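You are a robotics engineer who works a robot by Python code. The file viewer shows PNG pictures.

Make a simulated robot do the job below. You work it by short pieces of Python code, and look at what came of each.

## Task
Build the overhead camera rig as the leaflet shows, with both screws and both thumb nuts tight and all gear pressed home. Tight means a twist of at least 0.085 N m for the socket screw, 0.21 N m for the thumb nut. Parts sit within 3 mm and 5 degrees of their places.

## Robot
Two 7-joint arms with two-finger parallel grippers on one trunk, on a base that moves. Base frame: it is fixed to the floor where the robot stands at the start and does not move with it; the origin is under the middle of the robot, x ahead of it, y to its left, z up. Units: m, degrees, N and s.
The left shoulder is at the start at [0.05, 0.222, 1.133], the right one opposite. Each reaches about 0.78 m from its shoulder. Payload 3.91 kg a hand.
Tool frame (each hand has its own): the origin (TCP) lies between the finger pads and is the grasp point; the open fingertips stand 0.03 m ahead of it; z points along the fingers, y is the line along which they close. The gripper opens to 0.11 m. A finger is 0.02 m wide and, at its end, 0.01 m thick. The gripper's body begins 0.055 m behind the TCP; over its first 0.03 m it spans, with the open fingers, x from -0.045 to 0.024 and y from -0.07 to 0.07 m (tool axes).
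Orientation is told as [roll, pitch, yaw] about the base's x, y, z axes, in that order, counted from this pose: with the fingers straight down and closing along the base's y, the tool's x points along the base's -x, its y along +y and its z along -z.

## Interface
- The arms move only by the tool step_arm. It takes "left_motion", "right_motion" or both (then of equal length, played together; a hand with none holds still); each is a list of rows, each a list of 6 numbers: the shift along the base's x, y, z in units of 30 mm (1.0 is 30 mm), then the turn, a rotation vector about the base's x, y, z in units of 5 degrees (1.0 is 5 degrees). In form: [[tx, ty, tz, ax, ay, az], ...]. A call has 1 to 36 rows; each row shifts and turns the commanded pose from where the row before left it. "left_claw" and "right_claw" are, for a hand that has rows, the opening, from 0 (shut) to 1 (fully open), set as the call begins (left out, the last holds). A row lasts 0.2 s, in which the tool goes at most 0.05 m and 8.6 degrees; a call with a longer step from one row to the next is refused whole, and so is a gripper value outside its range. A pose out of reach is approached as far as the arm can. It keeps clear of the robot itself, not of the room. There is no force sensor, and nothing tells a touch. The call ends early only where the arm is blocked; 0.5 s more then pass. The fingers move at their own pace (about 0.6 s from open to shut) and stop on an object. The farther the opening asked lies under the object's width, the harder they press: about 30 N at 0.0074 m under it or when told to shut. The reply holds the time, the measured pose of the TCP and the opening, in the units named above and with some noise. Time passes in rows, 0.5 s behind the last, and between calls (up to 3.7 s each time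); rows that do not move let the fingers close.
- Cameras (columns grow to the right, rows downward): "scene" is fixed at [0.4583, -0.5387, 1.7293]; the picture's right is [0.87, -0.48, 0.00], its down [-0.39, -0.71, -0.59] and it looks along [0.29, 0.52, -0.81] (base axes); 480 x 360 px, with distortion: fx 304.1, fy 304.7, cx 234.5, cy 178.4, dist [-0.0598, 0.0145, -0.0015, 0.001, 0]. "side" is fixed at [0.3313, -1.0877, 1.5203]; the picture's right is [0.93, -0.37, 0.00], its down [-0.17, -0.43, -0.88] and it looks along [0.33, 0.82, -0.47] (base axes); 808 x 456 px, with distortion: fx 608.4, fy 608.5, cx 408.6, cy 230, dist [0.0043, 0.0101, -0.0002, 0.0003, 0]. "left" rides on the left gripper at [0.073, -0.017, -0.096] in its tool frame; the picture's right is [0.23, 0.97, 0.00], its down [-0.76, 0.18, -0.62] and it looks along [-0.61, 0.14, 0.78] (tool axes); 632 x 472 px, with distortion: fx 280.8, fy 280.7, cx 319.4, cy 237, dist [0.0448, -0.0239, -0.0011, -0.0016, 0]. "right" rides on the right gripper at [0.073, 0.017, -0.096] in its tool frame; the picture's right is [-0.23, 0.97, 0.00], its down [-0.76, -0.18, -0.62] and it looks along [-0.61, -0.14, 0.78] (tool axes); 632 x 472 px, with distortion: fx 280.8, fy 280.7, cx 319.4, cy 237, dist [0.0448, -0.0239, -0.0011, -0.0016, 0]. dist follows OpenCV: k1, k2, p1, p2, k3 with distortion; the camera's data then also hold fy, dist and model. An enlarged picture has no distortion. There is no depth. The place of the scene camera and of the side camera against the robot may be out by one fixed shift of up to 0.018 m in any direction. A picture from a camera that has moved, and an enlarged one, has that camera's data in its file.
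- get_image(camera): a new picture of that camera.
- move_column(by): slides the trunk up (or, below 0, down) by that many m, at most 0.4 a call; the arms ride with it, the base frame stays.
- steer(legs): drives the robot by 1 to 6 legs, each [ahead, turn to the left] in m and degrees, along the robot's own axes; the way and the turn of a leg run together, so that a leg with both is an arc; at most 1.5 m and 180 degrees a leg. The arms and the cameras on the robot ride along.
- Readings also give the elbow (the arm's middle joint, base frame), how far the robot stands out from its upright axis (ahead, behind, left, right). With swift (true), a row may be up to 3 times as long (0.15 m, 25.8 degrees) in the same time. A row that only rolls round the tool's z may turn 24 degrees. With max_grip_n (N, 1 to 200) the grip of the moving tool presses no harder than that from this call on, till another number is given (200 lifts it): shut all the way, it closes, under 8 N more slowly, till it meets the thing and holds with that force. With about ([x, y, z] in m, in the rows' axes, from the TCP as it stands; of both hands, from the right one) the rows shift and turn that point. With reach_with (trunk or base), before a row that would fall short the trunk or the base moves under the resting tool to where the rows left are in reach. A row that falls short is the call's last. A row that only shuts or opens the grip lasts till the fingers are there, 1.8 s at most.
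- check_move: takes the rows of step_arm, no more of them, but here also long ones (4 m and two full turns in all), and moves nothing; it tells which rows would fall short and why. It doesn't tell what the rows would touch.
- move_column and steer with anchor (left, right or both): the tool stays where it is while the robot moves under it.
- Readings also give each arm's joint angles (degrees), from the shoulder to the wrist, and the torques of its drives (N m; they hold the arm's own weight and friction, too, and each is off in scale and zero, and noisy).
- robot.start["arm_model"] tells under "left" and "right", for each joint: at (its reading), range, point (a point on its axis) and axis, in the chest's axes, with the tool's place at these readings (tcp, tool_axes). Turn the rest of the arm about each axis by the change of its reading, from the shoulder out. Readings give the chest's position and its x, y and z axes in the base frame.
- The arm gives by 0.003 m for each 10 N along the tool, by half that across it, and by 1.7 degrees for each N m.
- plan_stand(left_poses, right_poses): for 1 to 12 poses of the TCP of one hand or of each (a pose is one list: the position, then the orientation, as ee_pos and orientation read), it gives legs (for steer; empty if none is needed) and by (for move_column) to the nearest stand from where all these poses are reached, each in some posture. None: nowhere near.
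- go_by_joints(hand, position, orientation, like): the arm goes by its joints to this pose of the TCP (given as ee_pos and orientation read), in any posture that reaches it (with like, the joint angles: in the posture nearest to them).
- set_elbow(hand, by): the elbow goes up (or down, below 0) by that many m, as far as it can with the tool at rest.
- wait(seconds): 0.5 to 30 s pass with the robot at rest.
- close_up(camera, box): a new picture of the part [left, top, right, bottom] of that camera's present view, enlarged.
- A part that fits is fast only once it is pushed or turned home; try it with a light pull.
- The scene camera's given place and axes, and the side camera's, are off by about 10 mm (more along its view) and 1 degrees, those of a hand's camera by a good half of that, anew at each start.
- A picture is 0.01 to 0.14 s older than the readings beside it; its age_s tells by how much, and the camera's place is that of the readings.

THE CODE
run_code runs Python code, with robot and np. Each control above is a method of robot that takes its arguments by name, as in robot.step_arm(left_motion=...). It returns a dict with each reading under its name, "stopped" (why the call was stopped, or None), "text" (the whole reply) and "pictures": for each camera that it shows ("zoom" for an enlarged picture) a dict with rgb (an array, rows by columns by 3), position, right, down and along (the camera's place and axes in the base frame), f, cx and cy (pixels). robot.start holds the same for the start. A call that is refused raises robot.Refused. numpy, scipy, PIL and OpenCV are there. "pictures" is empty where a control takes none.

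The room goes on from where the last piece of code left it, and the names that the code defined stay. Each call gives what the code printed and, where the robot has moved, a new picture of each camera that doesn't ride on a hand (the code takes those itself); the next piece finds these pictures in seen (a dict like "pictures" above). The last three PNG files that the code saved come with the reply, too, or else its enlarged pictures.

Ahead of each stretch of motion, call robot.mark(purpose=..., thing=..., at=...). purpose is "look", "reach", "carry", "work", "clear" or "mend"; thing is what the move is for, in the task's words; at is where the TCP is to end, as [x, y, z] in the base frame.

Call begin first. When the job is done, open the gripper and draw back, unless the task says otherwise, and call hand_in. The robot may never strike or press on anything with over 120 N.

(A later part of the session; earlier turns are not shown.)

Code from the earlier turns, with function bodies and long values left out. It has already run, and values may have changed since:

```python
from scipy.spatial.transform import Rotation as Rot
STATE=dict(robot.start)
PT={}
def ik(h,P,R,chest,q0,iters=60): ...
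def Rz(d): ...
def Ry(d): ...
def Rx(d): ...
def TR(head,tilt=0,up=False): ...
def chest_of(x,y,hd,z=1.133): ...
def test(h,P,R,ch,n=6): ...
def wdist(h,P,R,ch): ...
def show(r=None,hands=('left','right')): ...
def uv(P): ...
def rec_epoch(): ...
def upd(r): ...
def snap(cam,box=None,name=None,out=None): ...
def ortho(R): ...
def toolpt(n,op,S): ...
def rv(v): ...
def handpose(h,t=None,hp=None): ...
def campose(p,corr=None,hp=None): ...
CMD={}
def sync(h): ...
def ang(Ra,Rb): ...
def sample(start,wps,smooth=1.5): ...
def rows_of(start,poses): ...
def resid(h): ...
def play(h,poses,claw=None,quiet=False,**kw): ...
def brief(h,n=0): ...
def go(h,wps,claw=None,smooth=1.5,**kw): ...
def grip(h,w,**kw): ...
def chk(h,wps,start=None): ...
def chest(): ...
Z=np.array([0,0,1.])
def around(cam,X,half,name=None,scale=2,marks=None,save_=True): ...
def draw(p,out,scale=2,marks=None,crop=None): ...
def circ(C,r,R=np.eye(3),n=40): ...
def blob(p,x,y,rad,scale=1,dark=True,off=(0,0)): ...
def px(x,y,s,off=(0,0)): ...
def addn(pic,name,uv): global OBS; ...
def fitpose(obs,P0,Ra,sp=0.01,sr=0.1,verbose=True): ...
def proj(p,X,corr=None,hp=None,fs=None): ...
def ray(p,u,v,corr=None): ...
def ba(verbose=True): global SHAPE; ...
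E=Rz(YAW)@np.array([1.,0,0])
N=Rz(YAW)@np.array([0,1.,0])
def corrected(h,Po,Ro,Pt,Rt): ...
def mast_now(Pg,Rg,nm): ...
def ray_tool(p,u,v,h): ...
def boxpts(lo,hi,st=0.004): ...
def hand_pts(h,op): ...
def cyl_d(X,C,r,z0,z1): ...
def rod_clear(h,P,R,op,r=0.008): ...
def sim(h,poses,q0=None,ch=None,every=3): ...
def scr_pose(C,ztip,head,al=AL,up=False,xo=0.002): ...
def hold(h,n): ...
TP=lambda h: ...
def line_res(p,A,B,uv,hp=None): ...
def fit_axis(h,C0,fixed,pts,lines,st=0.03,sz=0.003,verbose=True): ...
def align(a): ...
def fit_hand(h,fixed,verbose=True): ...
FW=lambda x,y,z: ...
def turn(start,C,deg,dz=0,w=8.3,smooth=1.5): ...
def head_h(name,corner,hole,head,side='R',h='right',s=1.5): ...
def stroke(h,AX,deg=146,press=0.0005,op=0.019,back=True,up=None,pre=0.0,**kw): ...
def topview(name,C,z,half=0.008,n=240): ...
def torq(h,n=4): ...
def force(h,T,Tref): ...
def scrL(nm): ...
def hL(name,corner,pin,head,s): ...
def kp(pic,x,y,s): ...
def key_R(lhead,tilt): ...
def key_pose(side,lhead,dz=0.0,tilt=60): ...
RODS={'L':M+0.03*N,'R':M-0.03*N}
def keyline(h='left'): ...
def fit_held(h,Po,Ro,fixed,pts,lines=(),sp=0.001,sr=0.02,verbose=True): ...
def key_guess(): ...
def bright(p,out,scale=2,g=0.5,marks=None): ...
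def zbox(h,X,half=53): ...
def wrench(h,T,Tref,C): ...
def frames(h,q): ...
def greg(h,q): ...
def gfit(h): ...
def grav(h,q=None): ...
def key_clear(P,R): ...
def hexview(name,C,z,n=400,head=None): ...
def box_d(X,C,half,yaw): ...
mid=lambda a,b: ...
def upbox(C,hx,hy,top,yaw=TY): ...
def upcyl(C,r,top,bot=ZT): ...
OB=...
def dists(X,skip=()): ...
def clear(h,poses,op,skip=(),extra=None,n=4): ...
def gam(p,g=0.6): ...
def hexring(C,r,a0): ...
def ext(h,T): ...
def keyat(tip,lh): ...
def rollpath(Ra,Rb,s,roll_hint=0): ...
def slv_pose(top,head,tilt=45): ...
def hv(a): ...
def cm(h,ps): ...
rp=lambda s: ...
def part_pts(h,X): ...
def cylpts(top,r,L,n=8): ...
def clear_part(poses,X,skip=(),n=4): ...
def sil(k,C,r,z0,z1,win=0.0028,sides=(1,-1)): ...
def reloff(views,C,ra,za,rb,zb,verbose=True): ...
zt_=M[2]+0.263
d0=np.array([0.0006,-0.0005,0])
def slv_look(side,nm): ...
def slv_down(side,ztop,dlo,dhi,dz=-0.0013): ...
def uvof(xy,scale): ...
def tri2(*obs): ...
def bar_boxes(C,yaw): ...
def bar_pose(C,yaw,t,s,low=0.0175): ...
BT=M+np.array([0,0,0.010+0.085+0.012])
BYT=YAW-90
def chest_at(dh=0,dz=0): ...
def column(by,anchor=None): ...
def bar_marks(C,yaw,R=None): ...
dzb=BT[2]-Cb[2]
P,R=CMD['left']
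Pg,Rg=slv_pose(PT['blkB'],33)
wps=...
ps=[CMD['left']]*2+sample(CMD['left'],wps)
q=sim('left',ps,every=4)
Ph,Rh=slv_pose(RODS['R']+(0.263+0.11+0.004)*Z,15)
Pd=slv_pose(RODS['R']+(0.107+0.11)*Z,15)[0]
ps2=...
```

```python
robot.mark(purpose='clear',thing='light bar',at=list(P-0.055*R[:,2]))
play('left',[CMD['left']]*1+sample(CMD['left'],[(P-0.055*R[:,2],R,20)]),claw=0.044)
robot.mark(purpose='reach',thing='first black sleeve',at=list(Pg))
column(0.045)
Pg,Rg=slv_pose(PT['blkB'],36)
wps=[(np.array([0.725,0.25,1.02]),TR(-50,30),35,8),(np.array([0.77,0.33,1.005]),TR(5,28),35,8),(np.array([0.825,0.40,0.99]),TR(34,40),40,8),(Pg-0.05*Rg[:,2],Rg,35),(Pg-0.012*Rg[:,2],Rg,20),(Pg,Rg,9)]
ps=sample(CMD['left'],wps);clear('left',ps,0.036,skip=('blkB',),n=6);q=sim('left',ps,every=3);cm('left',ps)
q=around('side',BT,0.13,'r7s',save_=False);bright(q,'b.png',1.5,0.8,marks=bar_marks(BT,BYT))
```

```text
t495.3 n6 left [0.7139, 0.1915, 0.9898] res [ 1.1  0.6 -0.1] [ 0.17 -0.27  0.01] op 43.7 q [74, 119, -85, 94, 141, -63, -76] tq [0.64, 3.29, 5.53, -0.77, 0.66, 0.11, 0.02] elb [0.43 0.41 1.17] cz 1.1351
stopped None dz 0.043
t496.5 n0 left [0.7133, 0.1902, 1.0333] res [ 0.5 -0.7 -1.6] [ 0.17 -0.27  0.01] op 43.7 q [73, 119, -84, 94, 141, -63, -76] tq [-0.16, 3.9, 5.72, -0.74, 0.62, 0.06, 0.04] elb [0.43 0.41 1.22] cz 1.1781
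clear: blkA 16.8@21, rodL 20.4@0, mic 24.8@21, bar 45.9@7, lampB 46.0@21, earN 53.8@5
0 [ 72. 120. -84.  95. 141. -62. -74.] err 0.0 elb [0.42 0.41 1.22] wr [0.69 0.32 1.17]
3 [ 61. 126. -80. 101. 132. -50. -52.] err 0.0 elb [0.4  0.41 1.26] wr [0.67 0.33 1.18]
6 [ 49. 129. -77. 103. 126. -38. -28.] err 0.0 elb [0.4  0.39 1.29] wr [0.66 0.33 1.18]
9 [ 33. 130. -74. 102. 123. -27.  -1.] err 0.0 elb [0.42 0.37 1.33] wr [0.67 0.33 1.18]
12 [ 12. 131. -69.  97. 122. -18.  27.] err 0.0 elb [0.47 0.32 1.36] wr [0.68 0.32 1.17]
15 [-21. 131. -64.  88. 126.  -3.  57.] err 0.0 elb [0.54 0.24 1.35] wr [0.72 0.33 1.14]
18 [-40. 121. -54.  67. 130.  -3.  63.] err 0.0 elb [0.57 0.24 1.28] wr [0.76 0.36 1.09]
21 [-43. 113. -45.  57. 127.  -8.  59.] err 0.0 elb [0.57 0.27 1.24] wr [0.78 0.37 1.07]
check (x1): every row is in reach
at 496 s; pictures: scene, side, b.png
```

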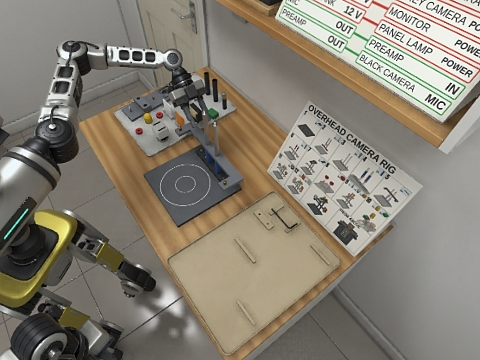

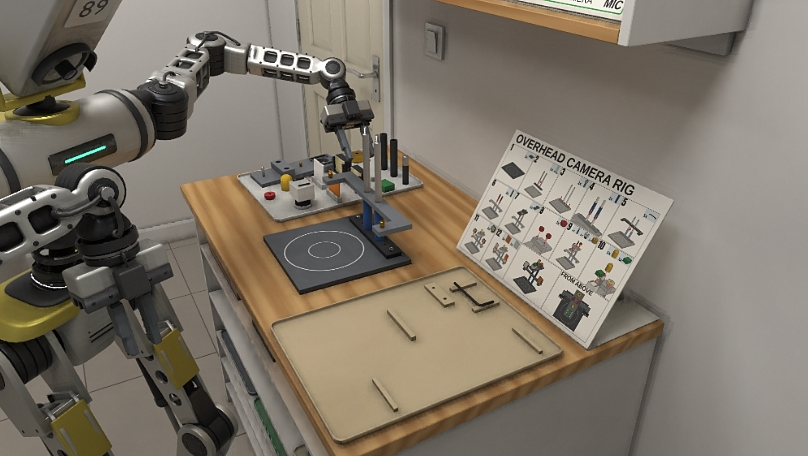

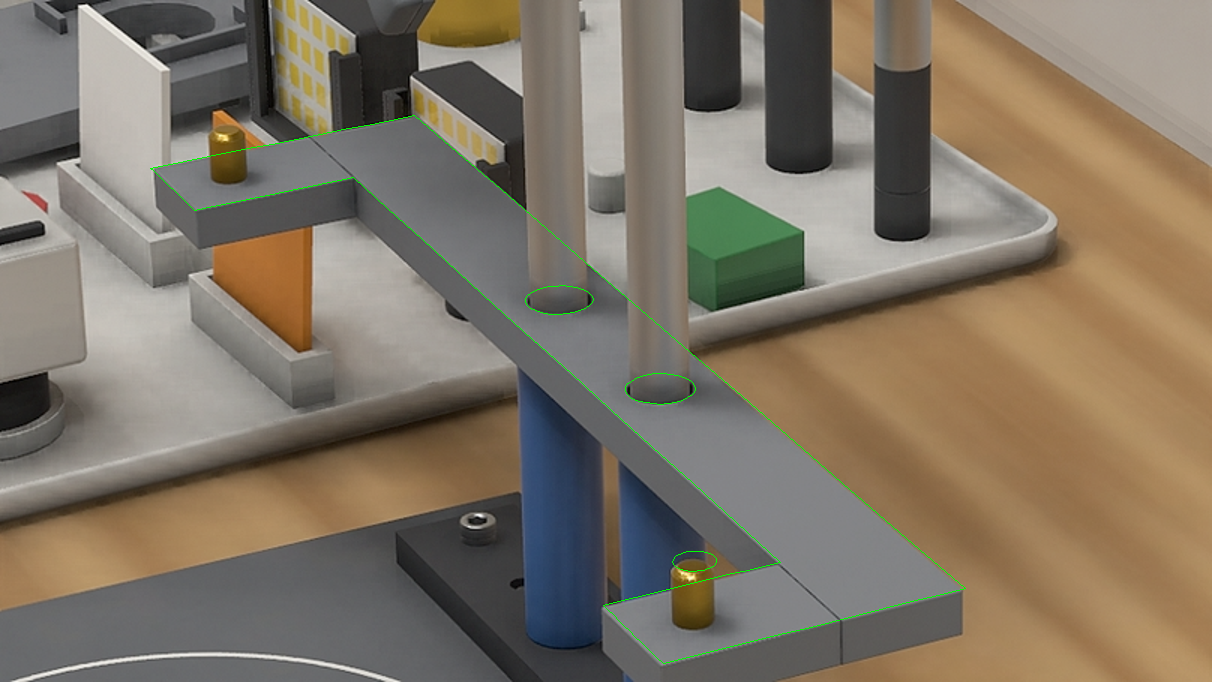

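```python
play('left',ps,claw=0.036)
p=around('left',PT['blkB']-0.01*Z,0.035,'c1',save_=False);bright(p,'a.png',1.2,0.6,marks=[circ(PT['blkB'],0.011)])
print(sil('c1',PT['blkB'],0.011,PT['blkB'][2]-0.035,PT['blkB'][2]-0.025))
ps2=sample(CMD['left'],[(Pg+0.014*Z,Rg,12),(Pg+0.13*Z-0.01*E,Rg,40),(Ph+0.018*Z+0.12*N,TR(20,45),42),(Ph+0.016*Z+0.01*N,Rh,35),(Ph,Rh,12),(Pd,Rh,40)]);cm('left',ps2)
```

```text
t501.2 n22 left [0.8886, 0.45, 0.9376] res [ 0.3  0.6 -1.1] [-0.06  0.33  0.24] op 35.7 q [-44, 113, -44, 57, 130, -8, 57] tq [4.26, 10.5, -0.31, -4.51, -0.1, 0.44, 0.02] elb [0.57 0.26 1.24] cz 1.1803
(array([ 0.649 , -0.7608,  0.    ]), np.float64(2.4999999999908776e-05), np.float64(0.010924999999999933))
check (x1): every row is in reach
at 501 s; pictures: scene, side, a.png
```

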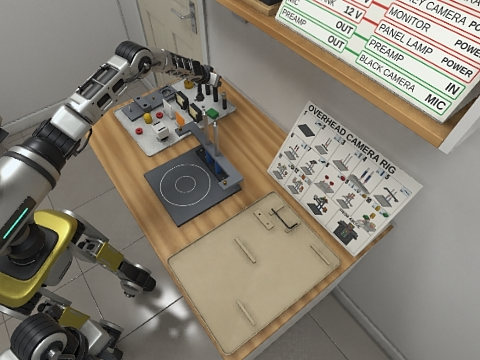

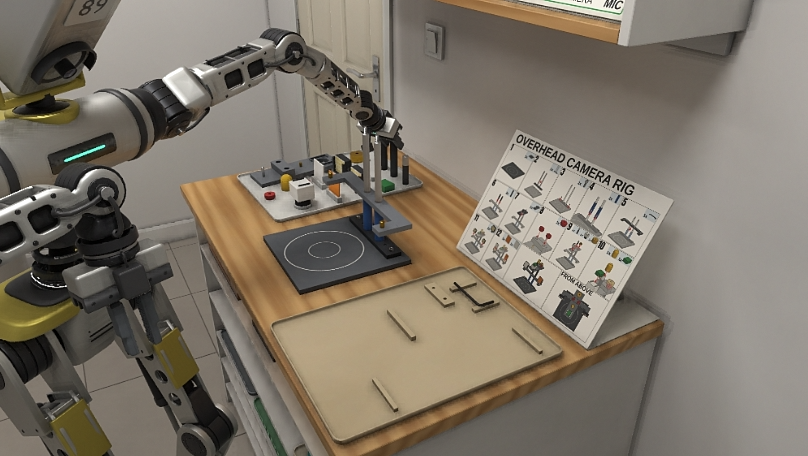

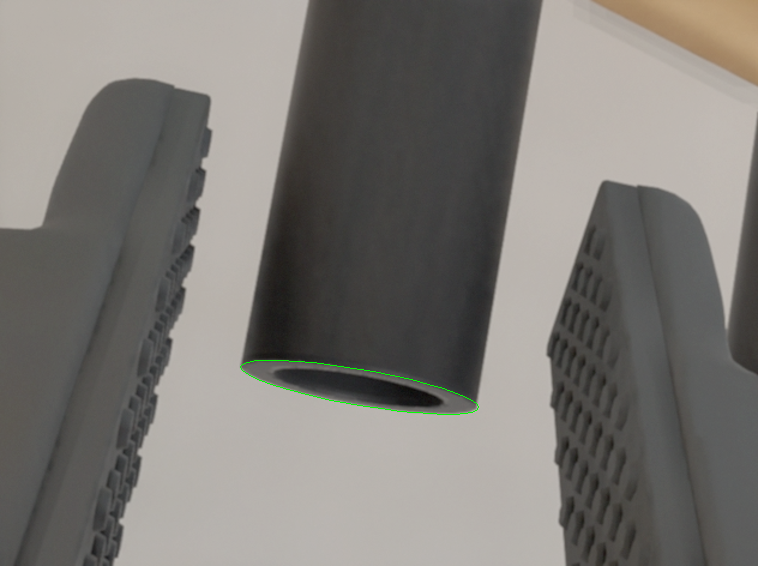

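```python
grip('left',0.0,max_grip_n=6)
OB.pop('blkB');XP=part_pts('left',cylpts(PT['blkB'],0.011,0.11))
Ph,Rh=slv_pose(RODS['R']+(0.263+0.11+0.004)*Z+d0,15)
ps=sample(CMD['left'],[(Pg+0.02*Z,Rg,14),(Pg+0.13*Z-0.02*E,Rg,40),(Ph+0.018*Z+0.13*N,TR(20,45),42),(Ph+0.016*Z+0.01*N,Rh,35),(Ph+0.005*Z,Rh,12),(Ph,Rh,5)])
clear('left',ps,0.022);clear_part(ps[1:],XP,skip=('table',));sim('left',ps,every=6)
robot.mark(purpose='carry',thing='first black sleeve onto the right rod',at=list(Pd))
play('left',ps+[ps[-1]])
dlo,dhi=slv_look('R','c2')
```

```text
t502.5 n1 left [0.8888, 0.45, 0.9379] res [ 0.5  0.6 -0.8] [-0.23  0.2   0.13] op 21.3 q [-44, 113, -44, 57, 130, -8, 58] tq [4.06, 10.8, -0.42, -4.27, -0.06, 0.35, 0.04] elb [0.58 0.27 1.24] cz 1.1803
clear: blkA 23.3@0, mic 32.7@0, lampB 50.6@0, orange 79.2@0
part clear: rodR 4.8@18, rodL 20.5@14, blkA 37.9@1, mic 43.3@0
0 [-43. 114. -45.  58. 130.  -8.  57.] err 0.0 elb [0.57 0.26 1.25] wr [0.78 0.37 1.08]
6 [-11. 142. -66.  88. 132. -11.  51.] err 0.0 elb [0.49 0.23 1.4 ] wr [0.72 0.32 1.24]
12 [ 38. 144. -33. 121.  90. -67.  75.] err 0.0 elb [0.36 0.36 1.38] wr [0.58 0.17 1.36]
18 [ 12. 142.  -7. 119.  92. -68.  91.] err 0.0 elb [0.43 0.28 1.41] wr [0.58 0.05 1.35]
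19 [ 12. 142.  -7. 119.  92. -68.  91.] err 0.0 elb [0.43 0.28 1.41] wr [0.58 0.05 1.35]
t507.0 n21 left [0.7127, 0.0807, 1.2118] res [ 0.1  0.6 -1.4] [ 0.11  0.13 -0.06] op 21.2 q [13, 129, -1, 120, 85, -81, 90] tq [5.07, 6.93, 3.92, -3.11, -0.8, 0.07, -0.04] elb [0.47 0.31 1.37] cz 1.1803
c2 u [ 0.33 -0.94] a -0.15 (D 21.8) b -3.25 (D 15.0) diff 3.10
c2s u [ 0.95 -0.32] a 1.17 (D 21.6) b 0.22 (D 14.9) diff 0.95
c2c u [ 0.92 -0.39] a 1.27 (D 22.0) b 0.42 (D 14.6) diff 0.85
offset mm [-0.31 -3.37] res [-0.02 -0.18  0.19]
c2 u [ 0.33 -0.94] a -0.15 (D 21.8) b -3.25 (D 15.0) diff 3.10
c2s u [ 0.95 -0.32] a 1.25 (D 21.7) b 0.22 (D 14.9) diff 1.02
c2c u [ 0.92 -0.39] a 1.50 (D 21.8) b 0.42 (D 14.6) diff 1.07
offset mm [-0.13 -3.32] res [-0.01 -0.1   0.11]
at 507 s; pictures: scene, side, a.png, b.png
```

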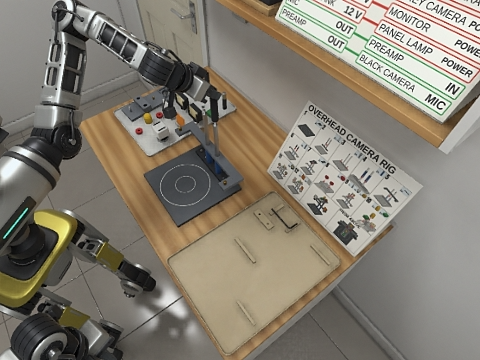

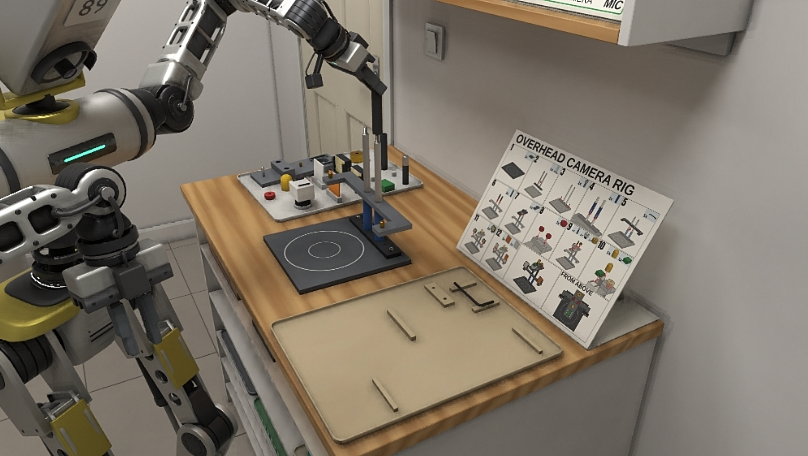

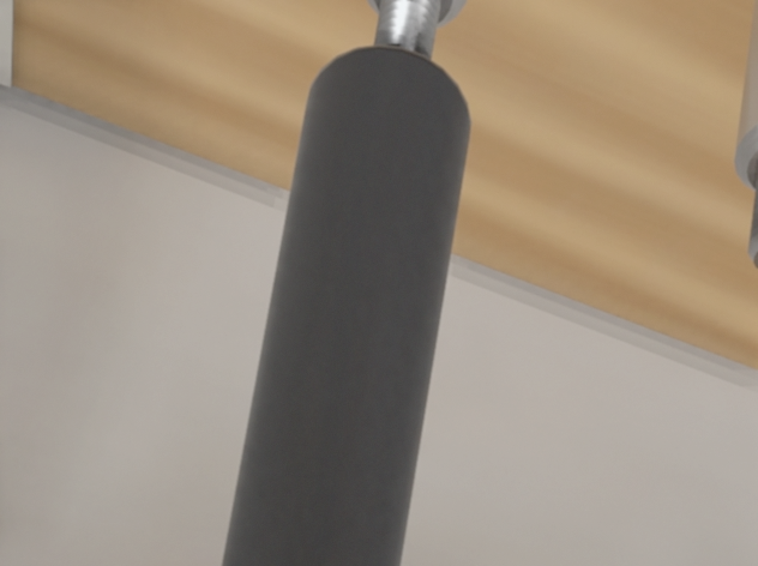

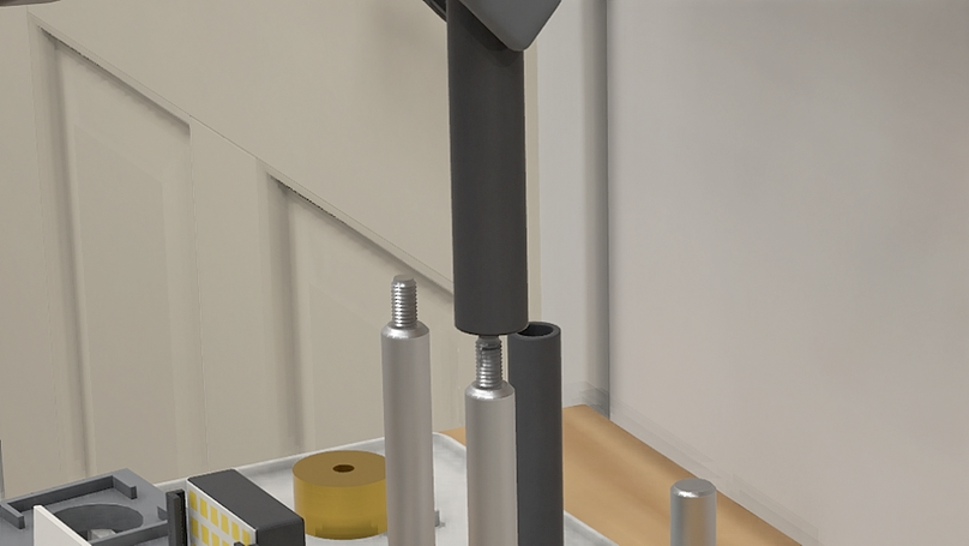

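```python
def slv_off(side,nm):
    U=[];d=[]
    for k in(nm,nm+'s',nm+'c'):
        u,oa,r1=sil(k,RODS[side],0.011,zt_+0.01,zt_+0.04)
        _,ob,r2=sil(k,RODS[side],0.0039,zt_-0.012,zt_-0.006) if k==nm else sil(k,RODS[side],0.0075,zt_-0.035,zt_-0.022)
        U.append(u[:2]);d.append(oa-ob);print(k,'a %.2f (D %.1f) b %.2f (D %.1f)'%(oa*1e3,r1*2e3,ob*1e3,r2*2e3))
    x=np.linalg.lstsq(np.array(U),np.array(d),rcond=None)[0];print('offset',np.round(x*1000,2));return np.r_[x,0]
dd=slv_off('R','c2')
```

```text
c2 a -0.15 (D 21.8) b -0.43 (D 7.8)
c2s a 1.22 (D 21.6) b 0.22 (D 14.9)
c2c a 1.47 (D 21.6) b 0.42 (D 14.6)
offset [1.13 0.1 ]
at 507 s; pictures: none, as the robot has not moved
```

```python
slv_down('R',BT[2]+0.11,dd,dd,dz=-0.0005)
OB['blkR']=upcyl(RODS['R'],0.011,BT[2]+0.11)
q=around('side',BT+0.05*Z,0.1,'c3s',save_=False);bright(q,'b.png',1.2,0.7,marks=[circ(RODS['R']+0.107*Z,0.011),circ(RODS['R']+0.217*Z,0.011)])
P,R=CMD['left'];Pg,Rg=slv_pose(PT['blkA'],36)
wps=[(P-0.045*R[:,2],R,20),(np.array([0.66,0.11,1.075]),TR(18,42),35),(np.array([0.66,0.2,1.06]),TR(25,40),42),(np.array([0.78,0.41,1.0]),Rg,45),(Pg-0.055*Rg[:,2],Rg,40),(Pg-0.015*Rg[:,2],Rg,20),(Pg,Rg,10)]
ps=[CMD['left']]*2+sample(CMD['left'],wps);clear('left',ps[3:],0.034,skip=('blkA',),n=6);sim('left',ps,every=4);cm('left',ps)
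```

```text
t510.0 n14 left [0.7118, 0.0804, 1.0531] res [0.5 0.4 0.4] [ 0.23 -0.04  0.01] op 21.2 q [-3, 118, -11, 130, 58, -75, 114] tq [5.1, 7.27, 4.53, -1.1, -0.49, 0.04, 0.03] elb [0.52 0.3  1.31] cz 1.1799
ext [-0.39 -1.01  0.36  0.38  0.2   0.31  0.03]
clear: blkR 8.6@0, rodR 9.7@0, rodL 22.3@3, lampB 46.3@17, lampA 50.9@17, pinN 64.2@10
0 [ -3. 118. -11. 130.  58. -75. 114.] err 0.0 elb [0.52 0.3  1.32] wr [0.58 0.05 1.19]
4 [  4. 122. -10. 136.  65. -78. 115.] err 0.0 elb [0.51 0.3  1.33] wr [0.55 0.04 1.22]
8 [ 32. 135. -54. 137.  62. -61. 109.] err 0.0 elb [0.41 0.36 1.35] wr [0.56 0.16 1.2 ]
12 [ 33. 129. -75. 109.  54. -41. 102.] err 0.0 elb [0.43 0.37 1.33] wr [0.65 0.29 1.15]
16 [ 28. 110. -80.  67.  79. -24.  72.] err 0.0 elb [0.5  0.36 1.26] wr [0.74 0.41 1.11]
20 [ 32.  98. -83.  47.  95. -23.  52.] err 0.0 elb [0.52 0.35 1.2 ] wr [0.77 0.43 1.07]
check (x1): every row is in reach
at 510 s; pictures: scene, side, b.png
```

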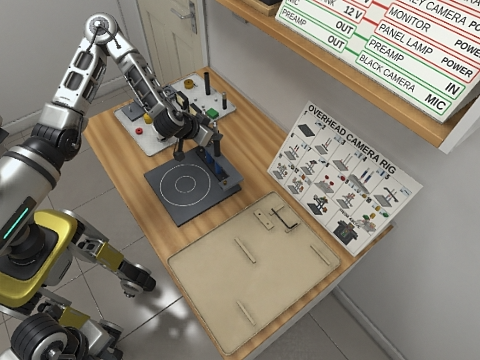

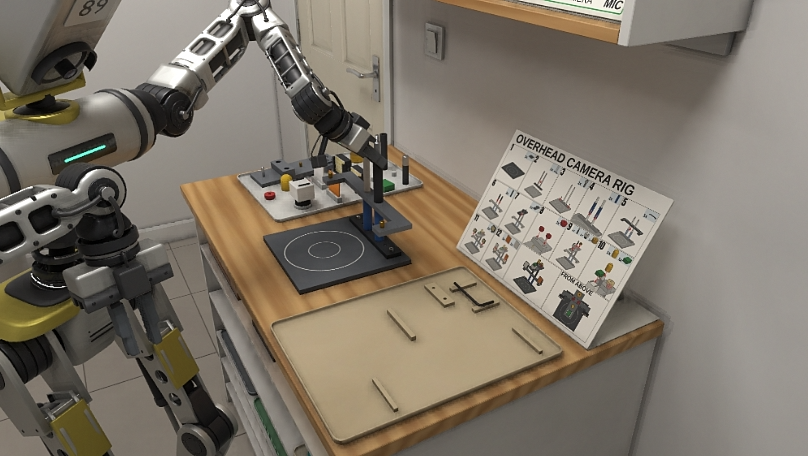

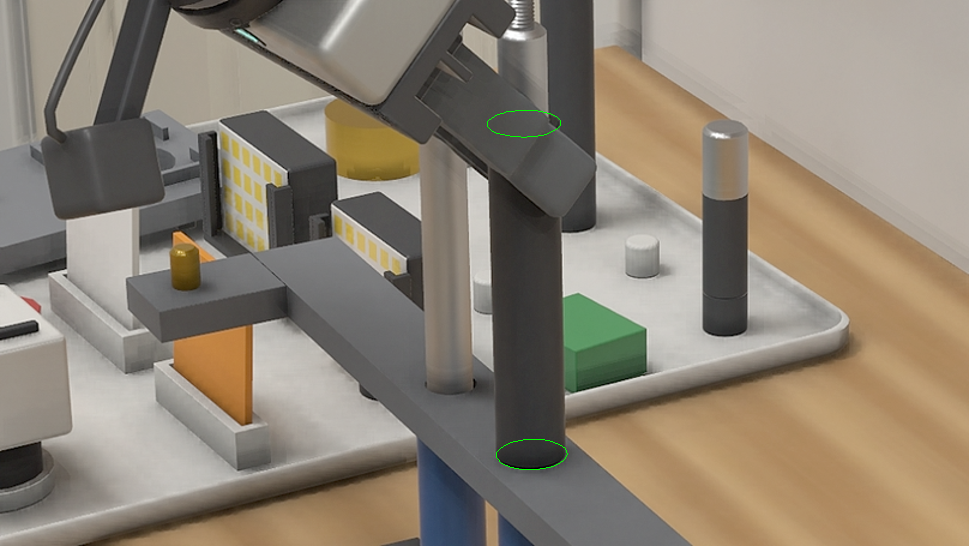

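```python
robot.mark(purpose='reach',thing='second black sleeve',at=list(Pg))
play('left',ps,claw=0.034)
p=around('left',PT['blkA']-0.01*Z,0.035,'c4',save_=False);bright(p,'a.png',1.0,0.6,marks=[circ(PT['blkA'],0.011)])
print(sil('c4',PT['blkA'],0.011,PT['blkA'][2]-0.035,PT['blkA'][2]-0.025))
p=snap('left',None,'c4f');bright(p,'b.png',2,0.6)
```

```text
t514.9 n21 left [0.8788, 0.5079, 0.937] res [ 1.  -0.5 -1.7] [-0.06  0.08  0.  ] op 34.4 q [32, 98, -84, 47, 96, -22, 51] tq [1.26, 13.01, 2.18, -3.46, -0.31, 0.51, 0.04] elb [0.52 0.35 1.2 ] cz 1.1802
(array([ 0.6533, -0.7571,  0.    ]), np.float64(0.0006499999999999059), np.float64(0.010949999999999934))
at 515 s; pictures: scene, side, a.png, b.png
```

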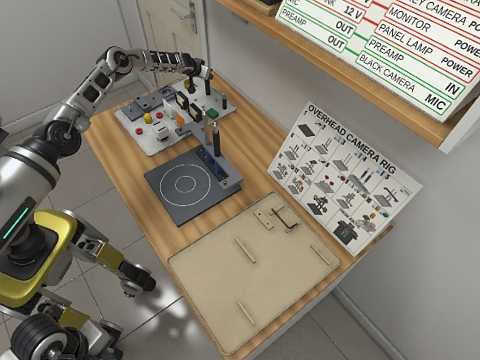

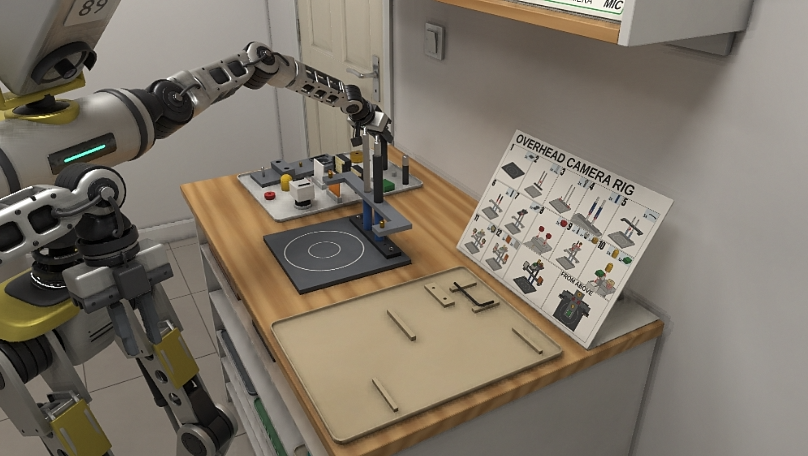

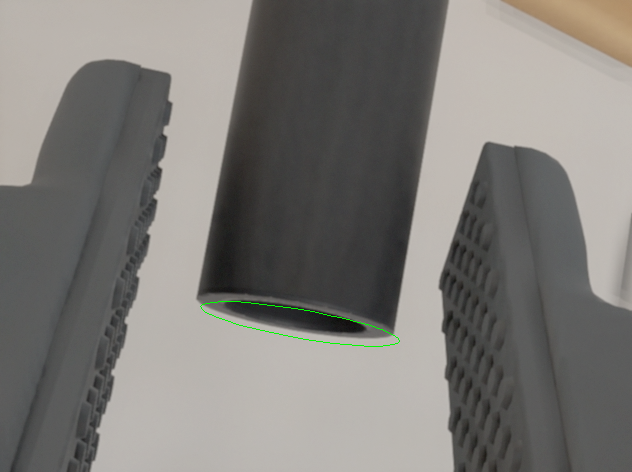

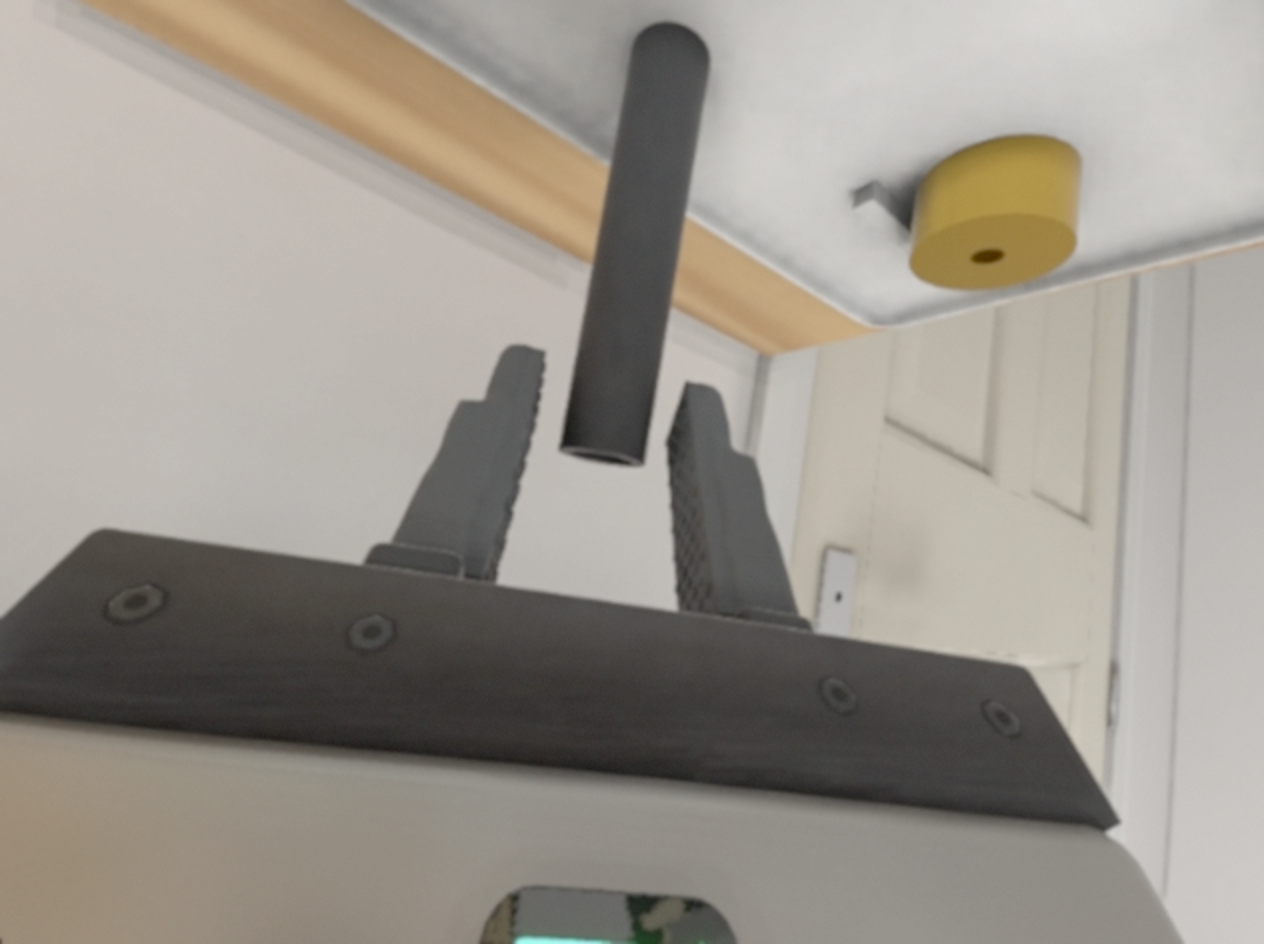

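```python
snap('left',[420,50,560,155],'wtz')
grip('left',0.0,max_grip_n=6)
OB.pop('blkA');XP=part_pts('left',cylpts(PT['blkA'],0.011,0.11))
Ph,Rh=slv_pose(RODS['L']+(0.263+0.11+0.004)*Z+0.5*d0,15)
ps=sample(CMD['left'],[(Pg+0.02*Z,Rg,14),(Pg+0.13*Z-0.03*E-0.02*N,Rg,40),(Ph+0.016*Z+0.1*N,TR(20,45),42),(Ph+0.013*Z+0.01*N,Rh,35),(Ph+0.005*Z,Rh,12),(Ph,Rh,5)])
clear('left',ps,0.022);clear_part(ps[1:],XP,skip=('table',));cm('left',ps)
robot.mark(purpose='carry',thing='second black sleeve onto the left rod',at=list(slv_pose(RODS['L']+0.217*Z,15)[0]))
play('left',ps+[ps[-1]])
tip=RODS['L']+0.263*Z
p=around('left',tip+0.01*Z,0.05,'c5',save_=False);bright(p,'a.png',1.0,0.6)
q=around('side',tip+0.02*Z,0.03,'c5s',save_=False);bright(q,'b.png',1.0,0.7);around('scene',tip+0.02*Z,0.03,'c5c',save_=False)
dd=slv_off('L','c5')
```

```text
t516.0 n1 left [0.8787, 0.5079, 0.9367] res [ 0.9 -0.5 -2. ] [-0.12  0.04 -0.17] op 21.1 q [32, 98, -84, 47, 96, -22, 51] tq [1.66, 13.25, 2.4, -3.62, -0.21, 0.43, 0.0] elb [0.52 0.35 1.2 ] cz 1.1802
clear: lampB 51.0@0, lampA 55.2@0, mic 77.3@0, orange 78.9@0
part clear: rodL 5.1@17, rodR 41.4@17, blkR 62.6@17, wt 76.1@0
check (x1): every row is in reach
t520.1 n20 left [0.7072, 0.1398, 1.2135] res [ 2.  -0.1  0.3] [-0.21  0.25 -0.04] op 21.1 q [35, 124, -16, 123, 81, -86, 82] tq [2.96, 6.6, 4.2, -3.16, -0.77, 0.17, -0.04] elb [0.45 0.36 1.32] cz 1.1798
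c5 a 1.00 (D 21.6) b -0.35 (D 7.8)
c5s a 1.42 (D 21.7) b 0.20 (D 14.9)
c5c a 1.72 (D 21.8) b 0.17 (D 15.5)
offset [ 1.1  -1.05]
at 520 s; pictures: scene, side, a.png, b.png
```

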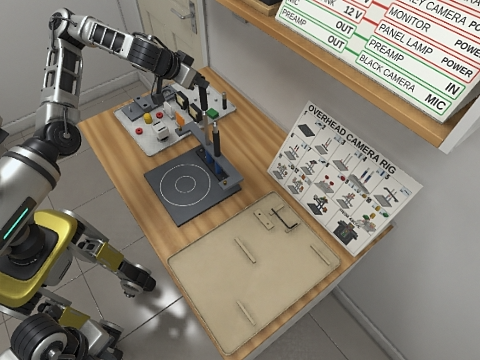

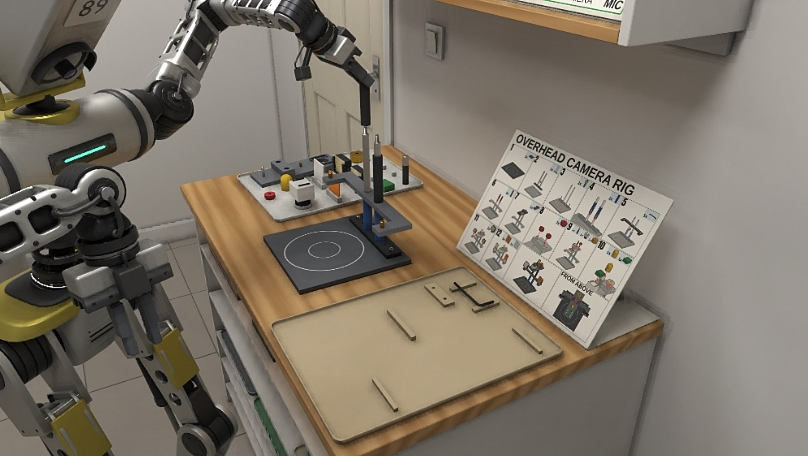

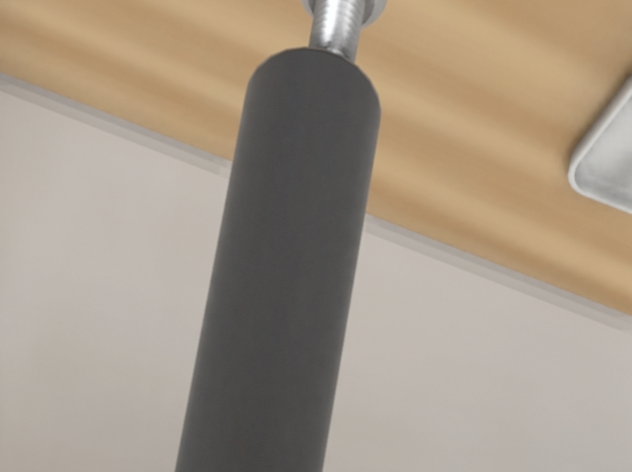

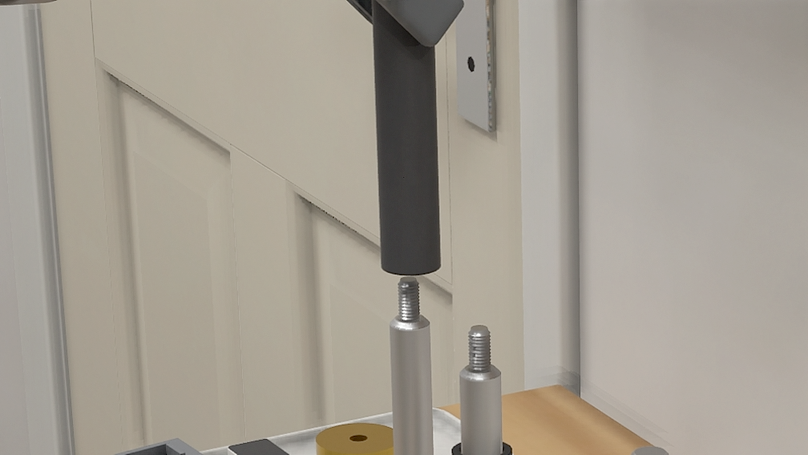

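```python
q=snap('side',[240,140,374,216],'h2s');bright(q,'a.png',2,0.7)
q=snap('scene',[115,75,195,135],'h2c');bright(q,'c.png',3,0.7)
slv_down('L',BT[2]+0.11,dd,dd,dz=-0.001)
OB['blkL']=upcyl(RODS['L'],0.011,BT[2]+0.11)
q=around('side',BT+0.06*Z,0.1,'c6s',save_=False);bright(q,'b.png',1.2,0.7,marks=[circ(RODS['L']+0.107*Z,0.011),circ(RODS['R']+0.217*Z,0.011)])
```

```text
t523.2 n15 left [0.7058, 0.141, 1.0516] res [ 1.9 -0.  -0.6] [-0.21  0.25 -0.04] op 21.1 q [33, 116, -44, 134, 53, -74, 104] tq [2.38, 6.9, 3.86, -0.92, -0.73, -0.17, 0.04] elb [0.48 0.36 1.29] cz 1.1798
ext [-0.7  -0.76 -0.59  0.19  0.   -0.02  0.04]
at 523 s; pictures: scene, side, a.png, c.png, b.png
```

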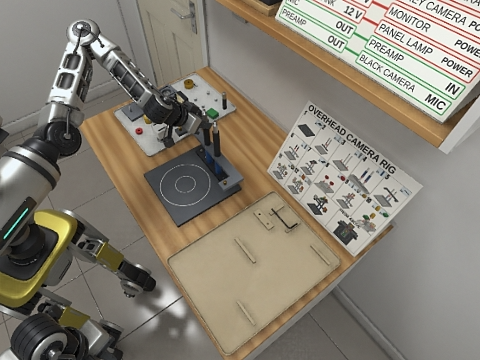

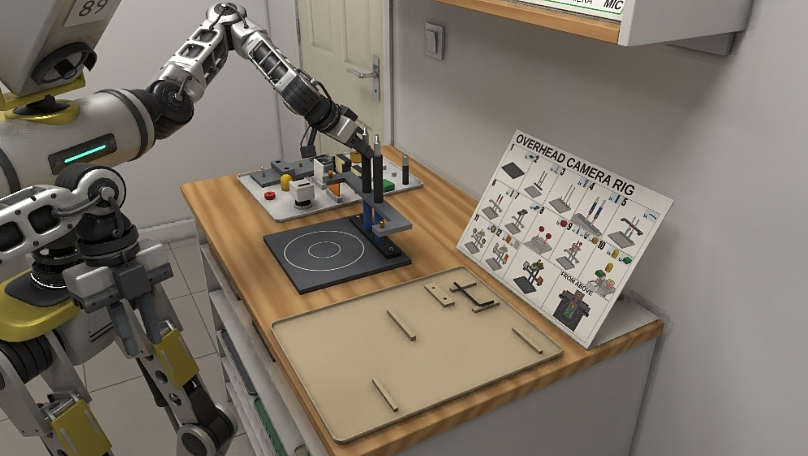

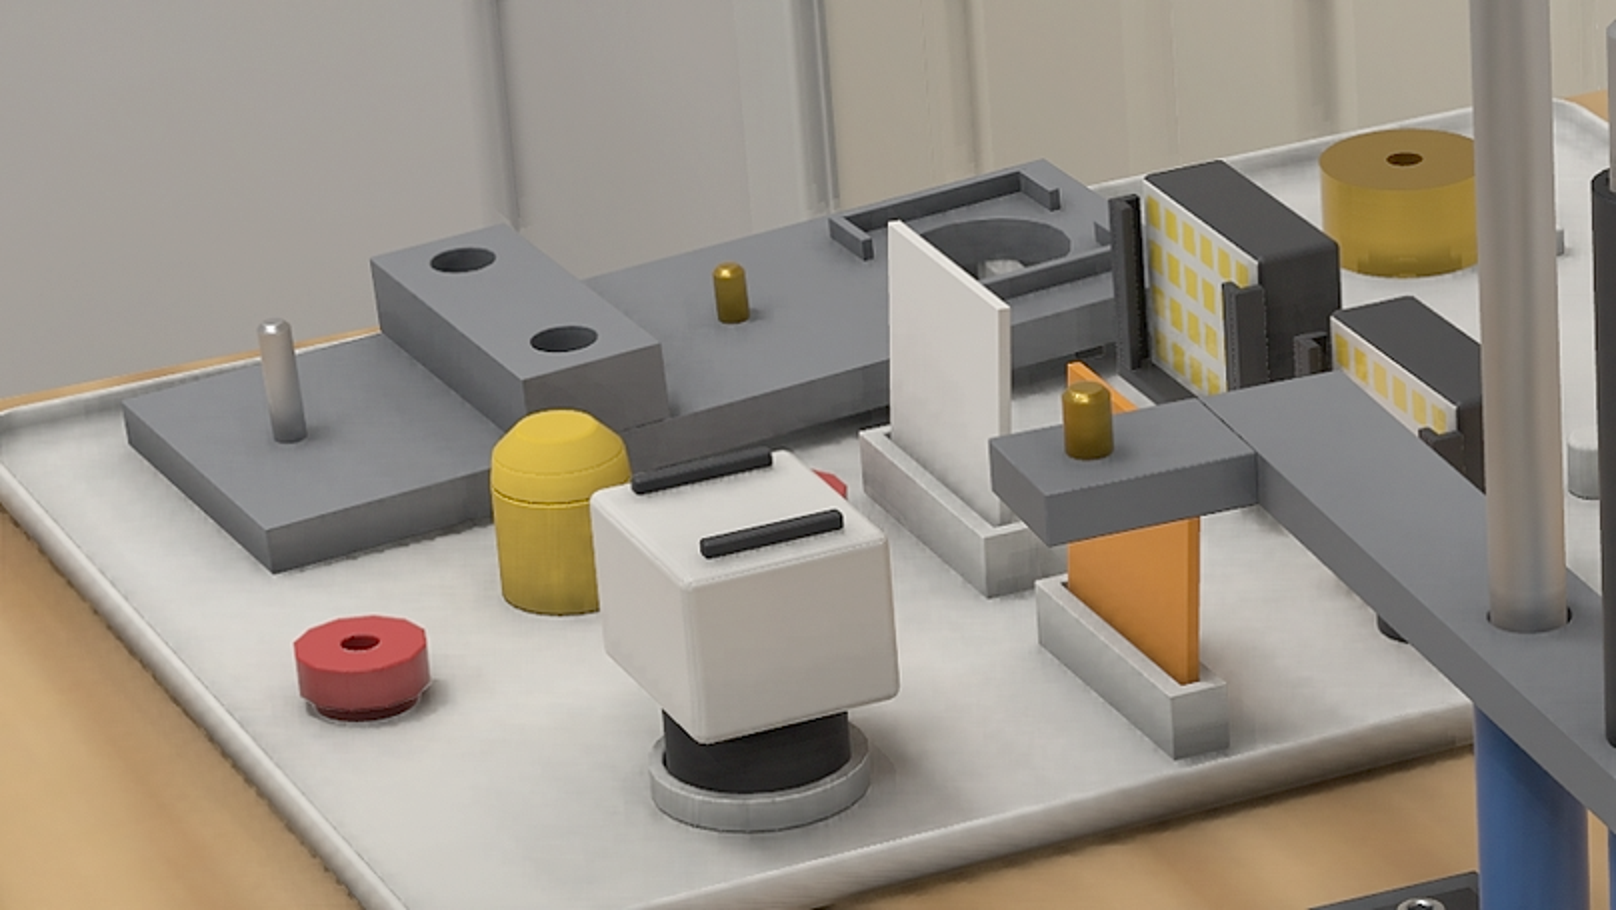

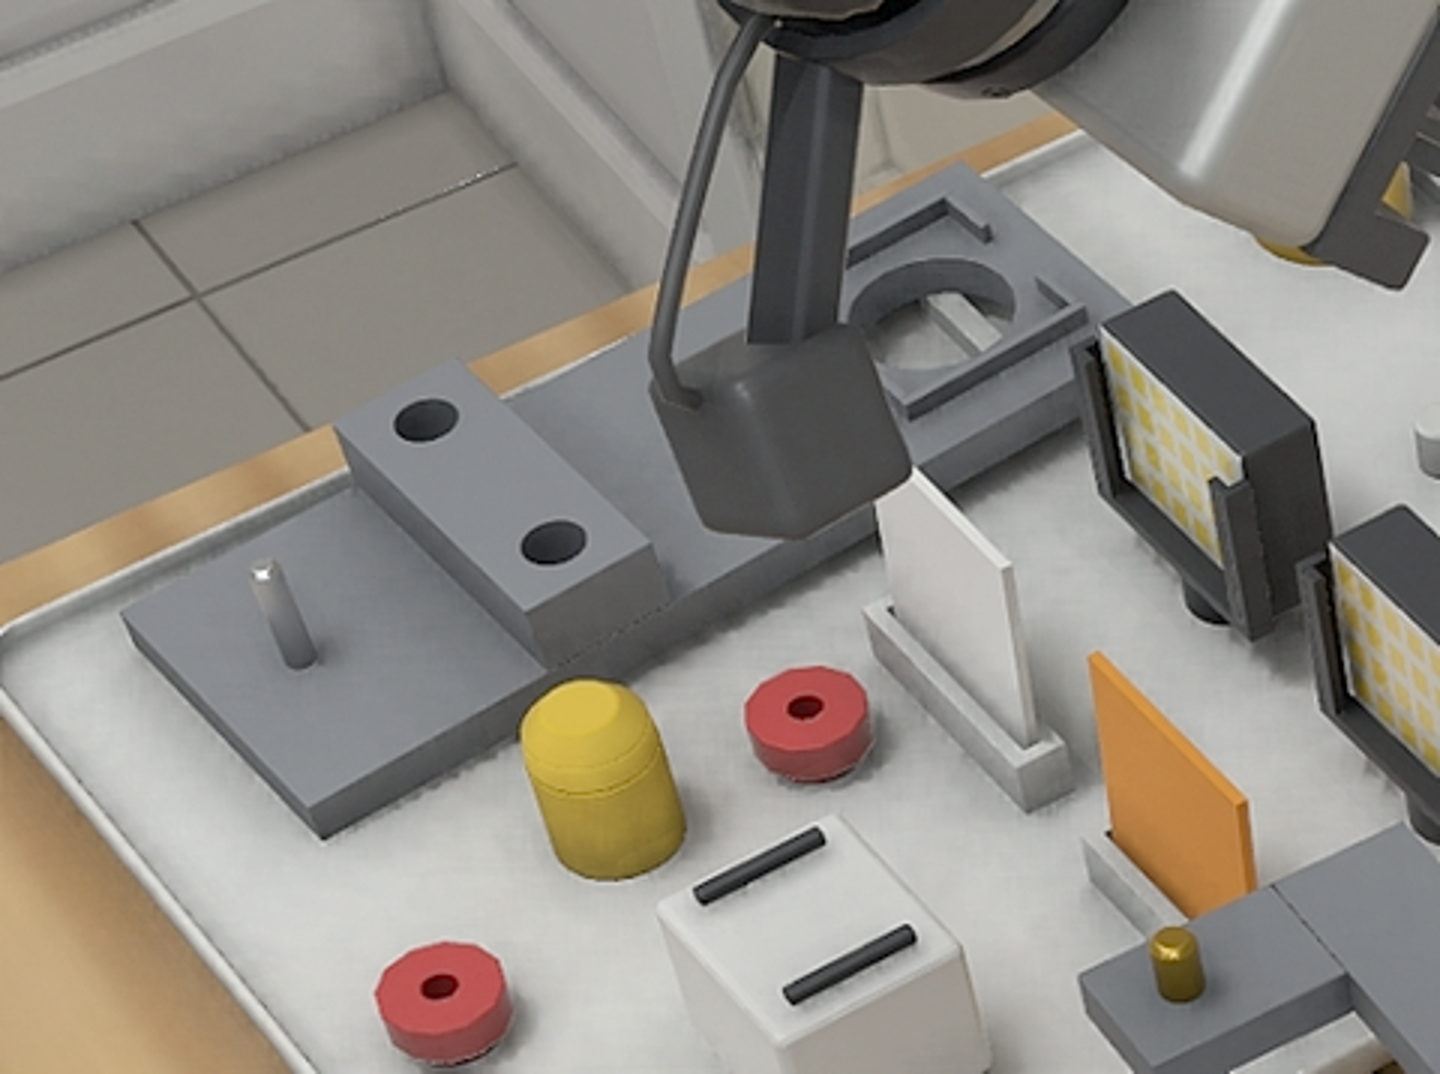

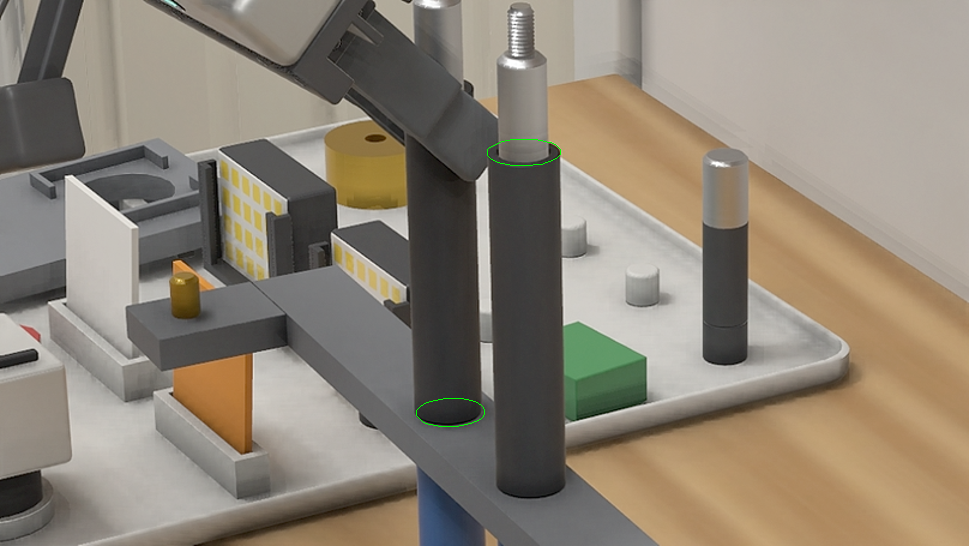

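```python
S_=dict(NL=(122,403),NR=(267,529),bNL=(371,260),bNR=(524,381),bFL=(505,224),bFR=(661,344),hL=(463,260),hR=(563,339),FL=(1046,159),wpin=(274,322))
C_=dict(NL=(122,612),NR=(311,808),bNL=(335,425),bNR=(529,614),bFL=(456,360),bFR=(651,543),hL=(426,419),hR=(553,541),FL=(963,162),wpin=(263,567))
HPt={k:tri2(('h2s',S_[k],2),('h2c',C_[k],3))[0] for k in S_}
HC=(HPt['hL']+HPt['hR'])/2;RH=Rz(12.3)@Ry(-2.3)
for k in HPt: print(k,np.round(RH.T@(HPt[k]-HC)*1000,1), np.round(RH.T@(PT['hd_'+k if k!='wpin' else k]-HC)*1000,1))
print('mpin',np.round(RH.T@(PT['mpin']-HC)*1000,1))
HM={k:np.array(v)/1000 for k,v in dict(NL=(-84,46,-20),NR=(-84,-46,-20),bNL=(-18,46,0),bNR=(-18,-46,0),bFL=(18,46,0),bFR=(18,-46,0),hL=(0,30,0),hR=(0,-30,0),FL=(164,46,-20),FR=(164,-46,-20),wpin=(-60,0,10)).items()}
obs=[('h2s',HM[k],uvof(v,2)) for k,v in S_.items()]+[('h2c',HM[k],uvof(v,3)) for k,v in C_.items()]
HC,RH=fitpose(obs,HC,RH);print(HC,Rot.from_matrix(RH).as_euler('ZYX',degrees=True))
```

```text
NL [-85.   45.3 -20.2] [-85.5  43.  -18.6]
NR [-85.  -48.1 -18.8] [-85.2 -48.6 -18.5]
bNL [-18.2  43.5   0.3] [-18.6  43.    0.8]
bNR [-17.9 -48.4   0.5] [-18.2 -48.4   0.9]
bFL [16.5 42.3  1.1] [17.1 43.8  0.4]
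bFR [ 17.6 -47.   -0.2] [ 17.7 -46.7  -0.1]
hL [-0.1 29.7  0.2] [-0.7 27.8  1.2]
hR [  0.1 -29.7  -0.2] [ -0.5 -32.2   1.1]
FL [163.4  41.5 -18.9] [162.6  41.2 -18.6]
wpin [-60.3  -1.9  10.9] [-60.8  -2.9  11. ]
mpin [55.2 -2.2 -5.7]
d mm [-0.47 -2.28  0.68] d deg [-0.3   0.03 -0.26] res px [2.1 0.6 0.7 2.1 0.8 1.  0.9 0.2 1.4 1.1 1.  0.1 0.8 1.6 1.1 0.2 1.4 1.3 0.6 0.4] sd [0.14 0.54 0.31]
[0.598  0.5714 0.8588] [12.0551 -2.237  -0.2988]
at 523 s; pictures: none, as the robot has not moved
```

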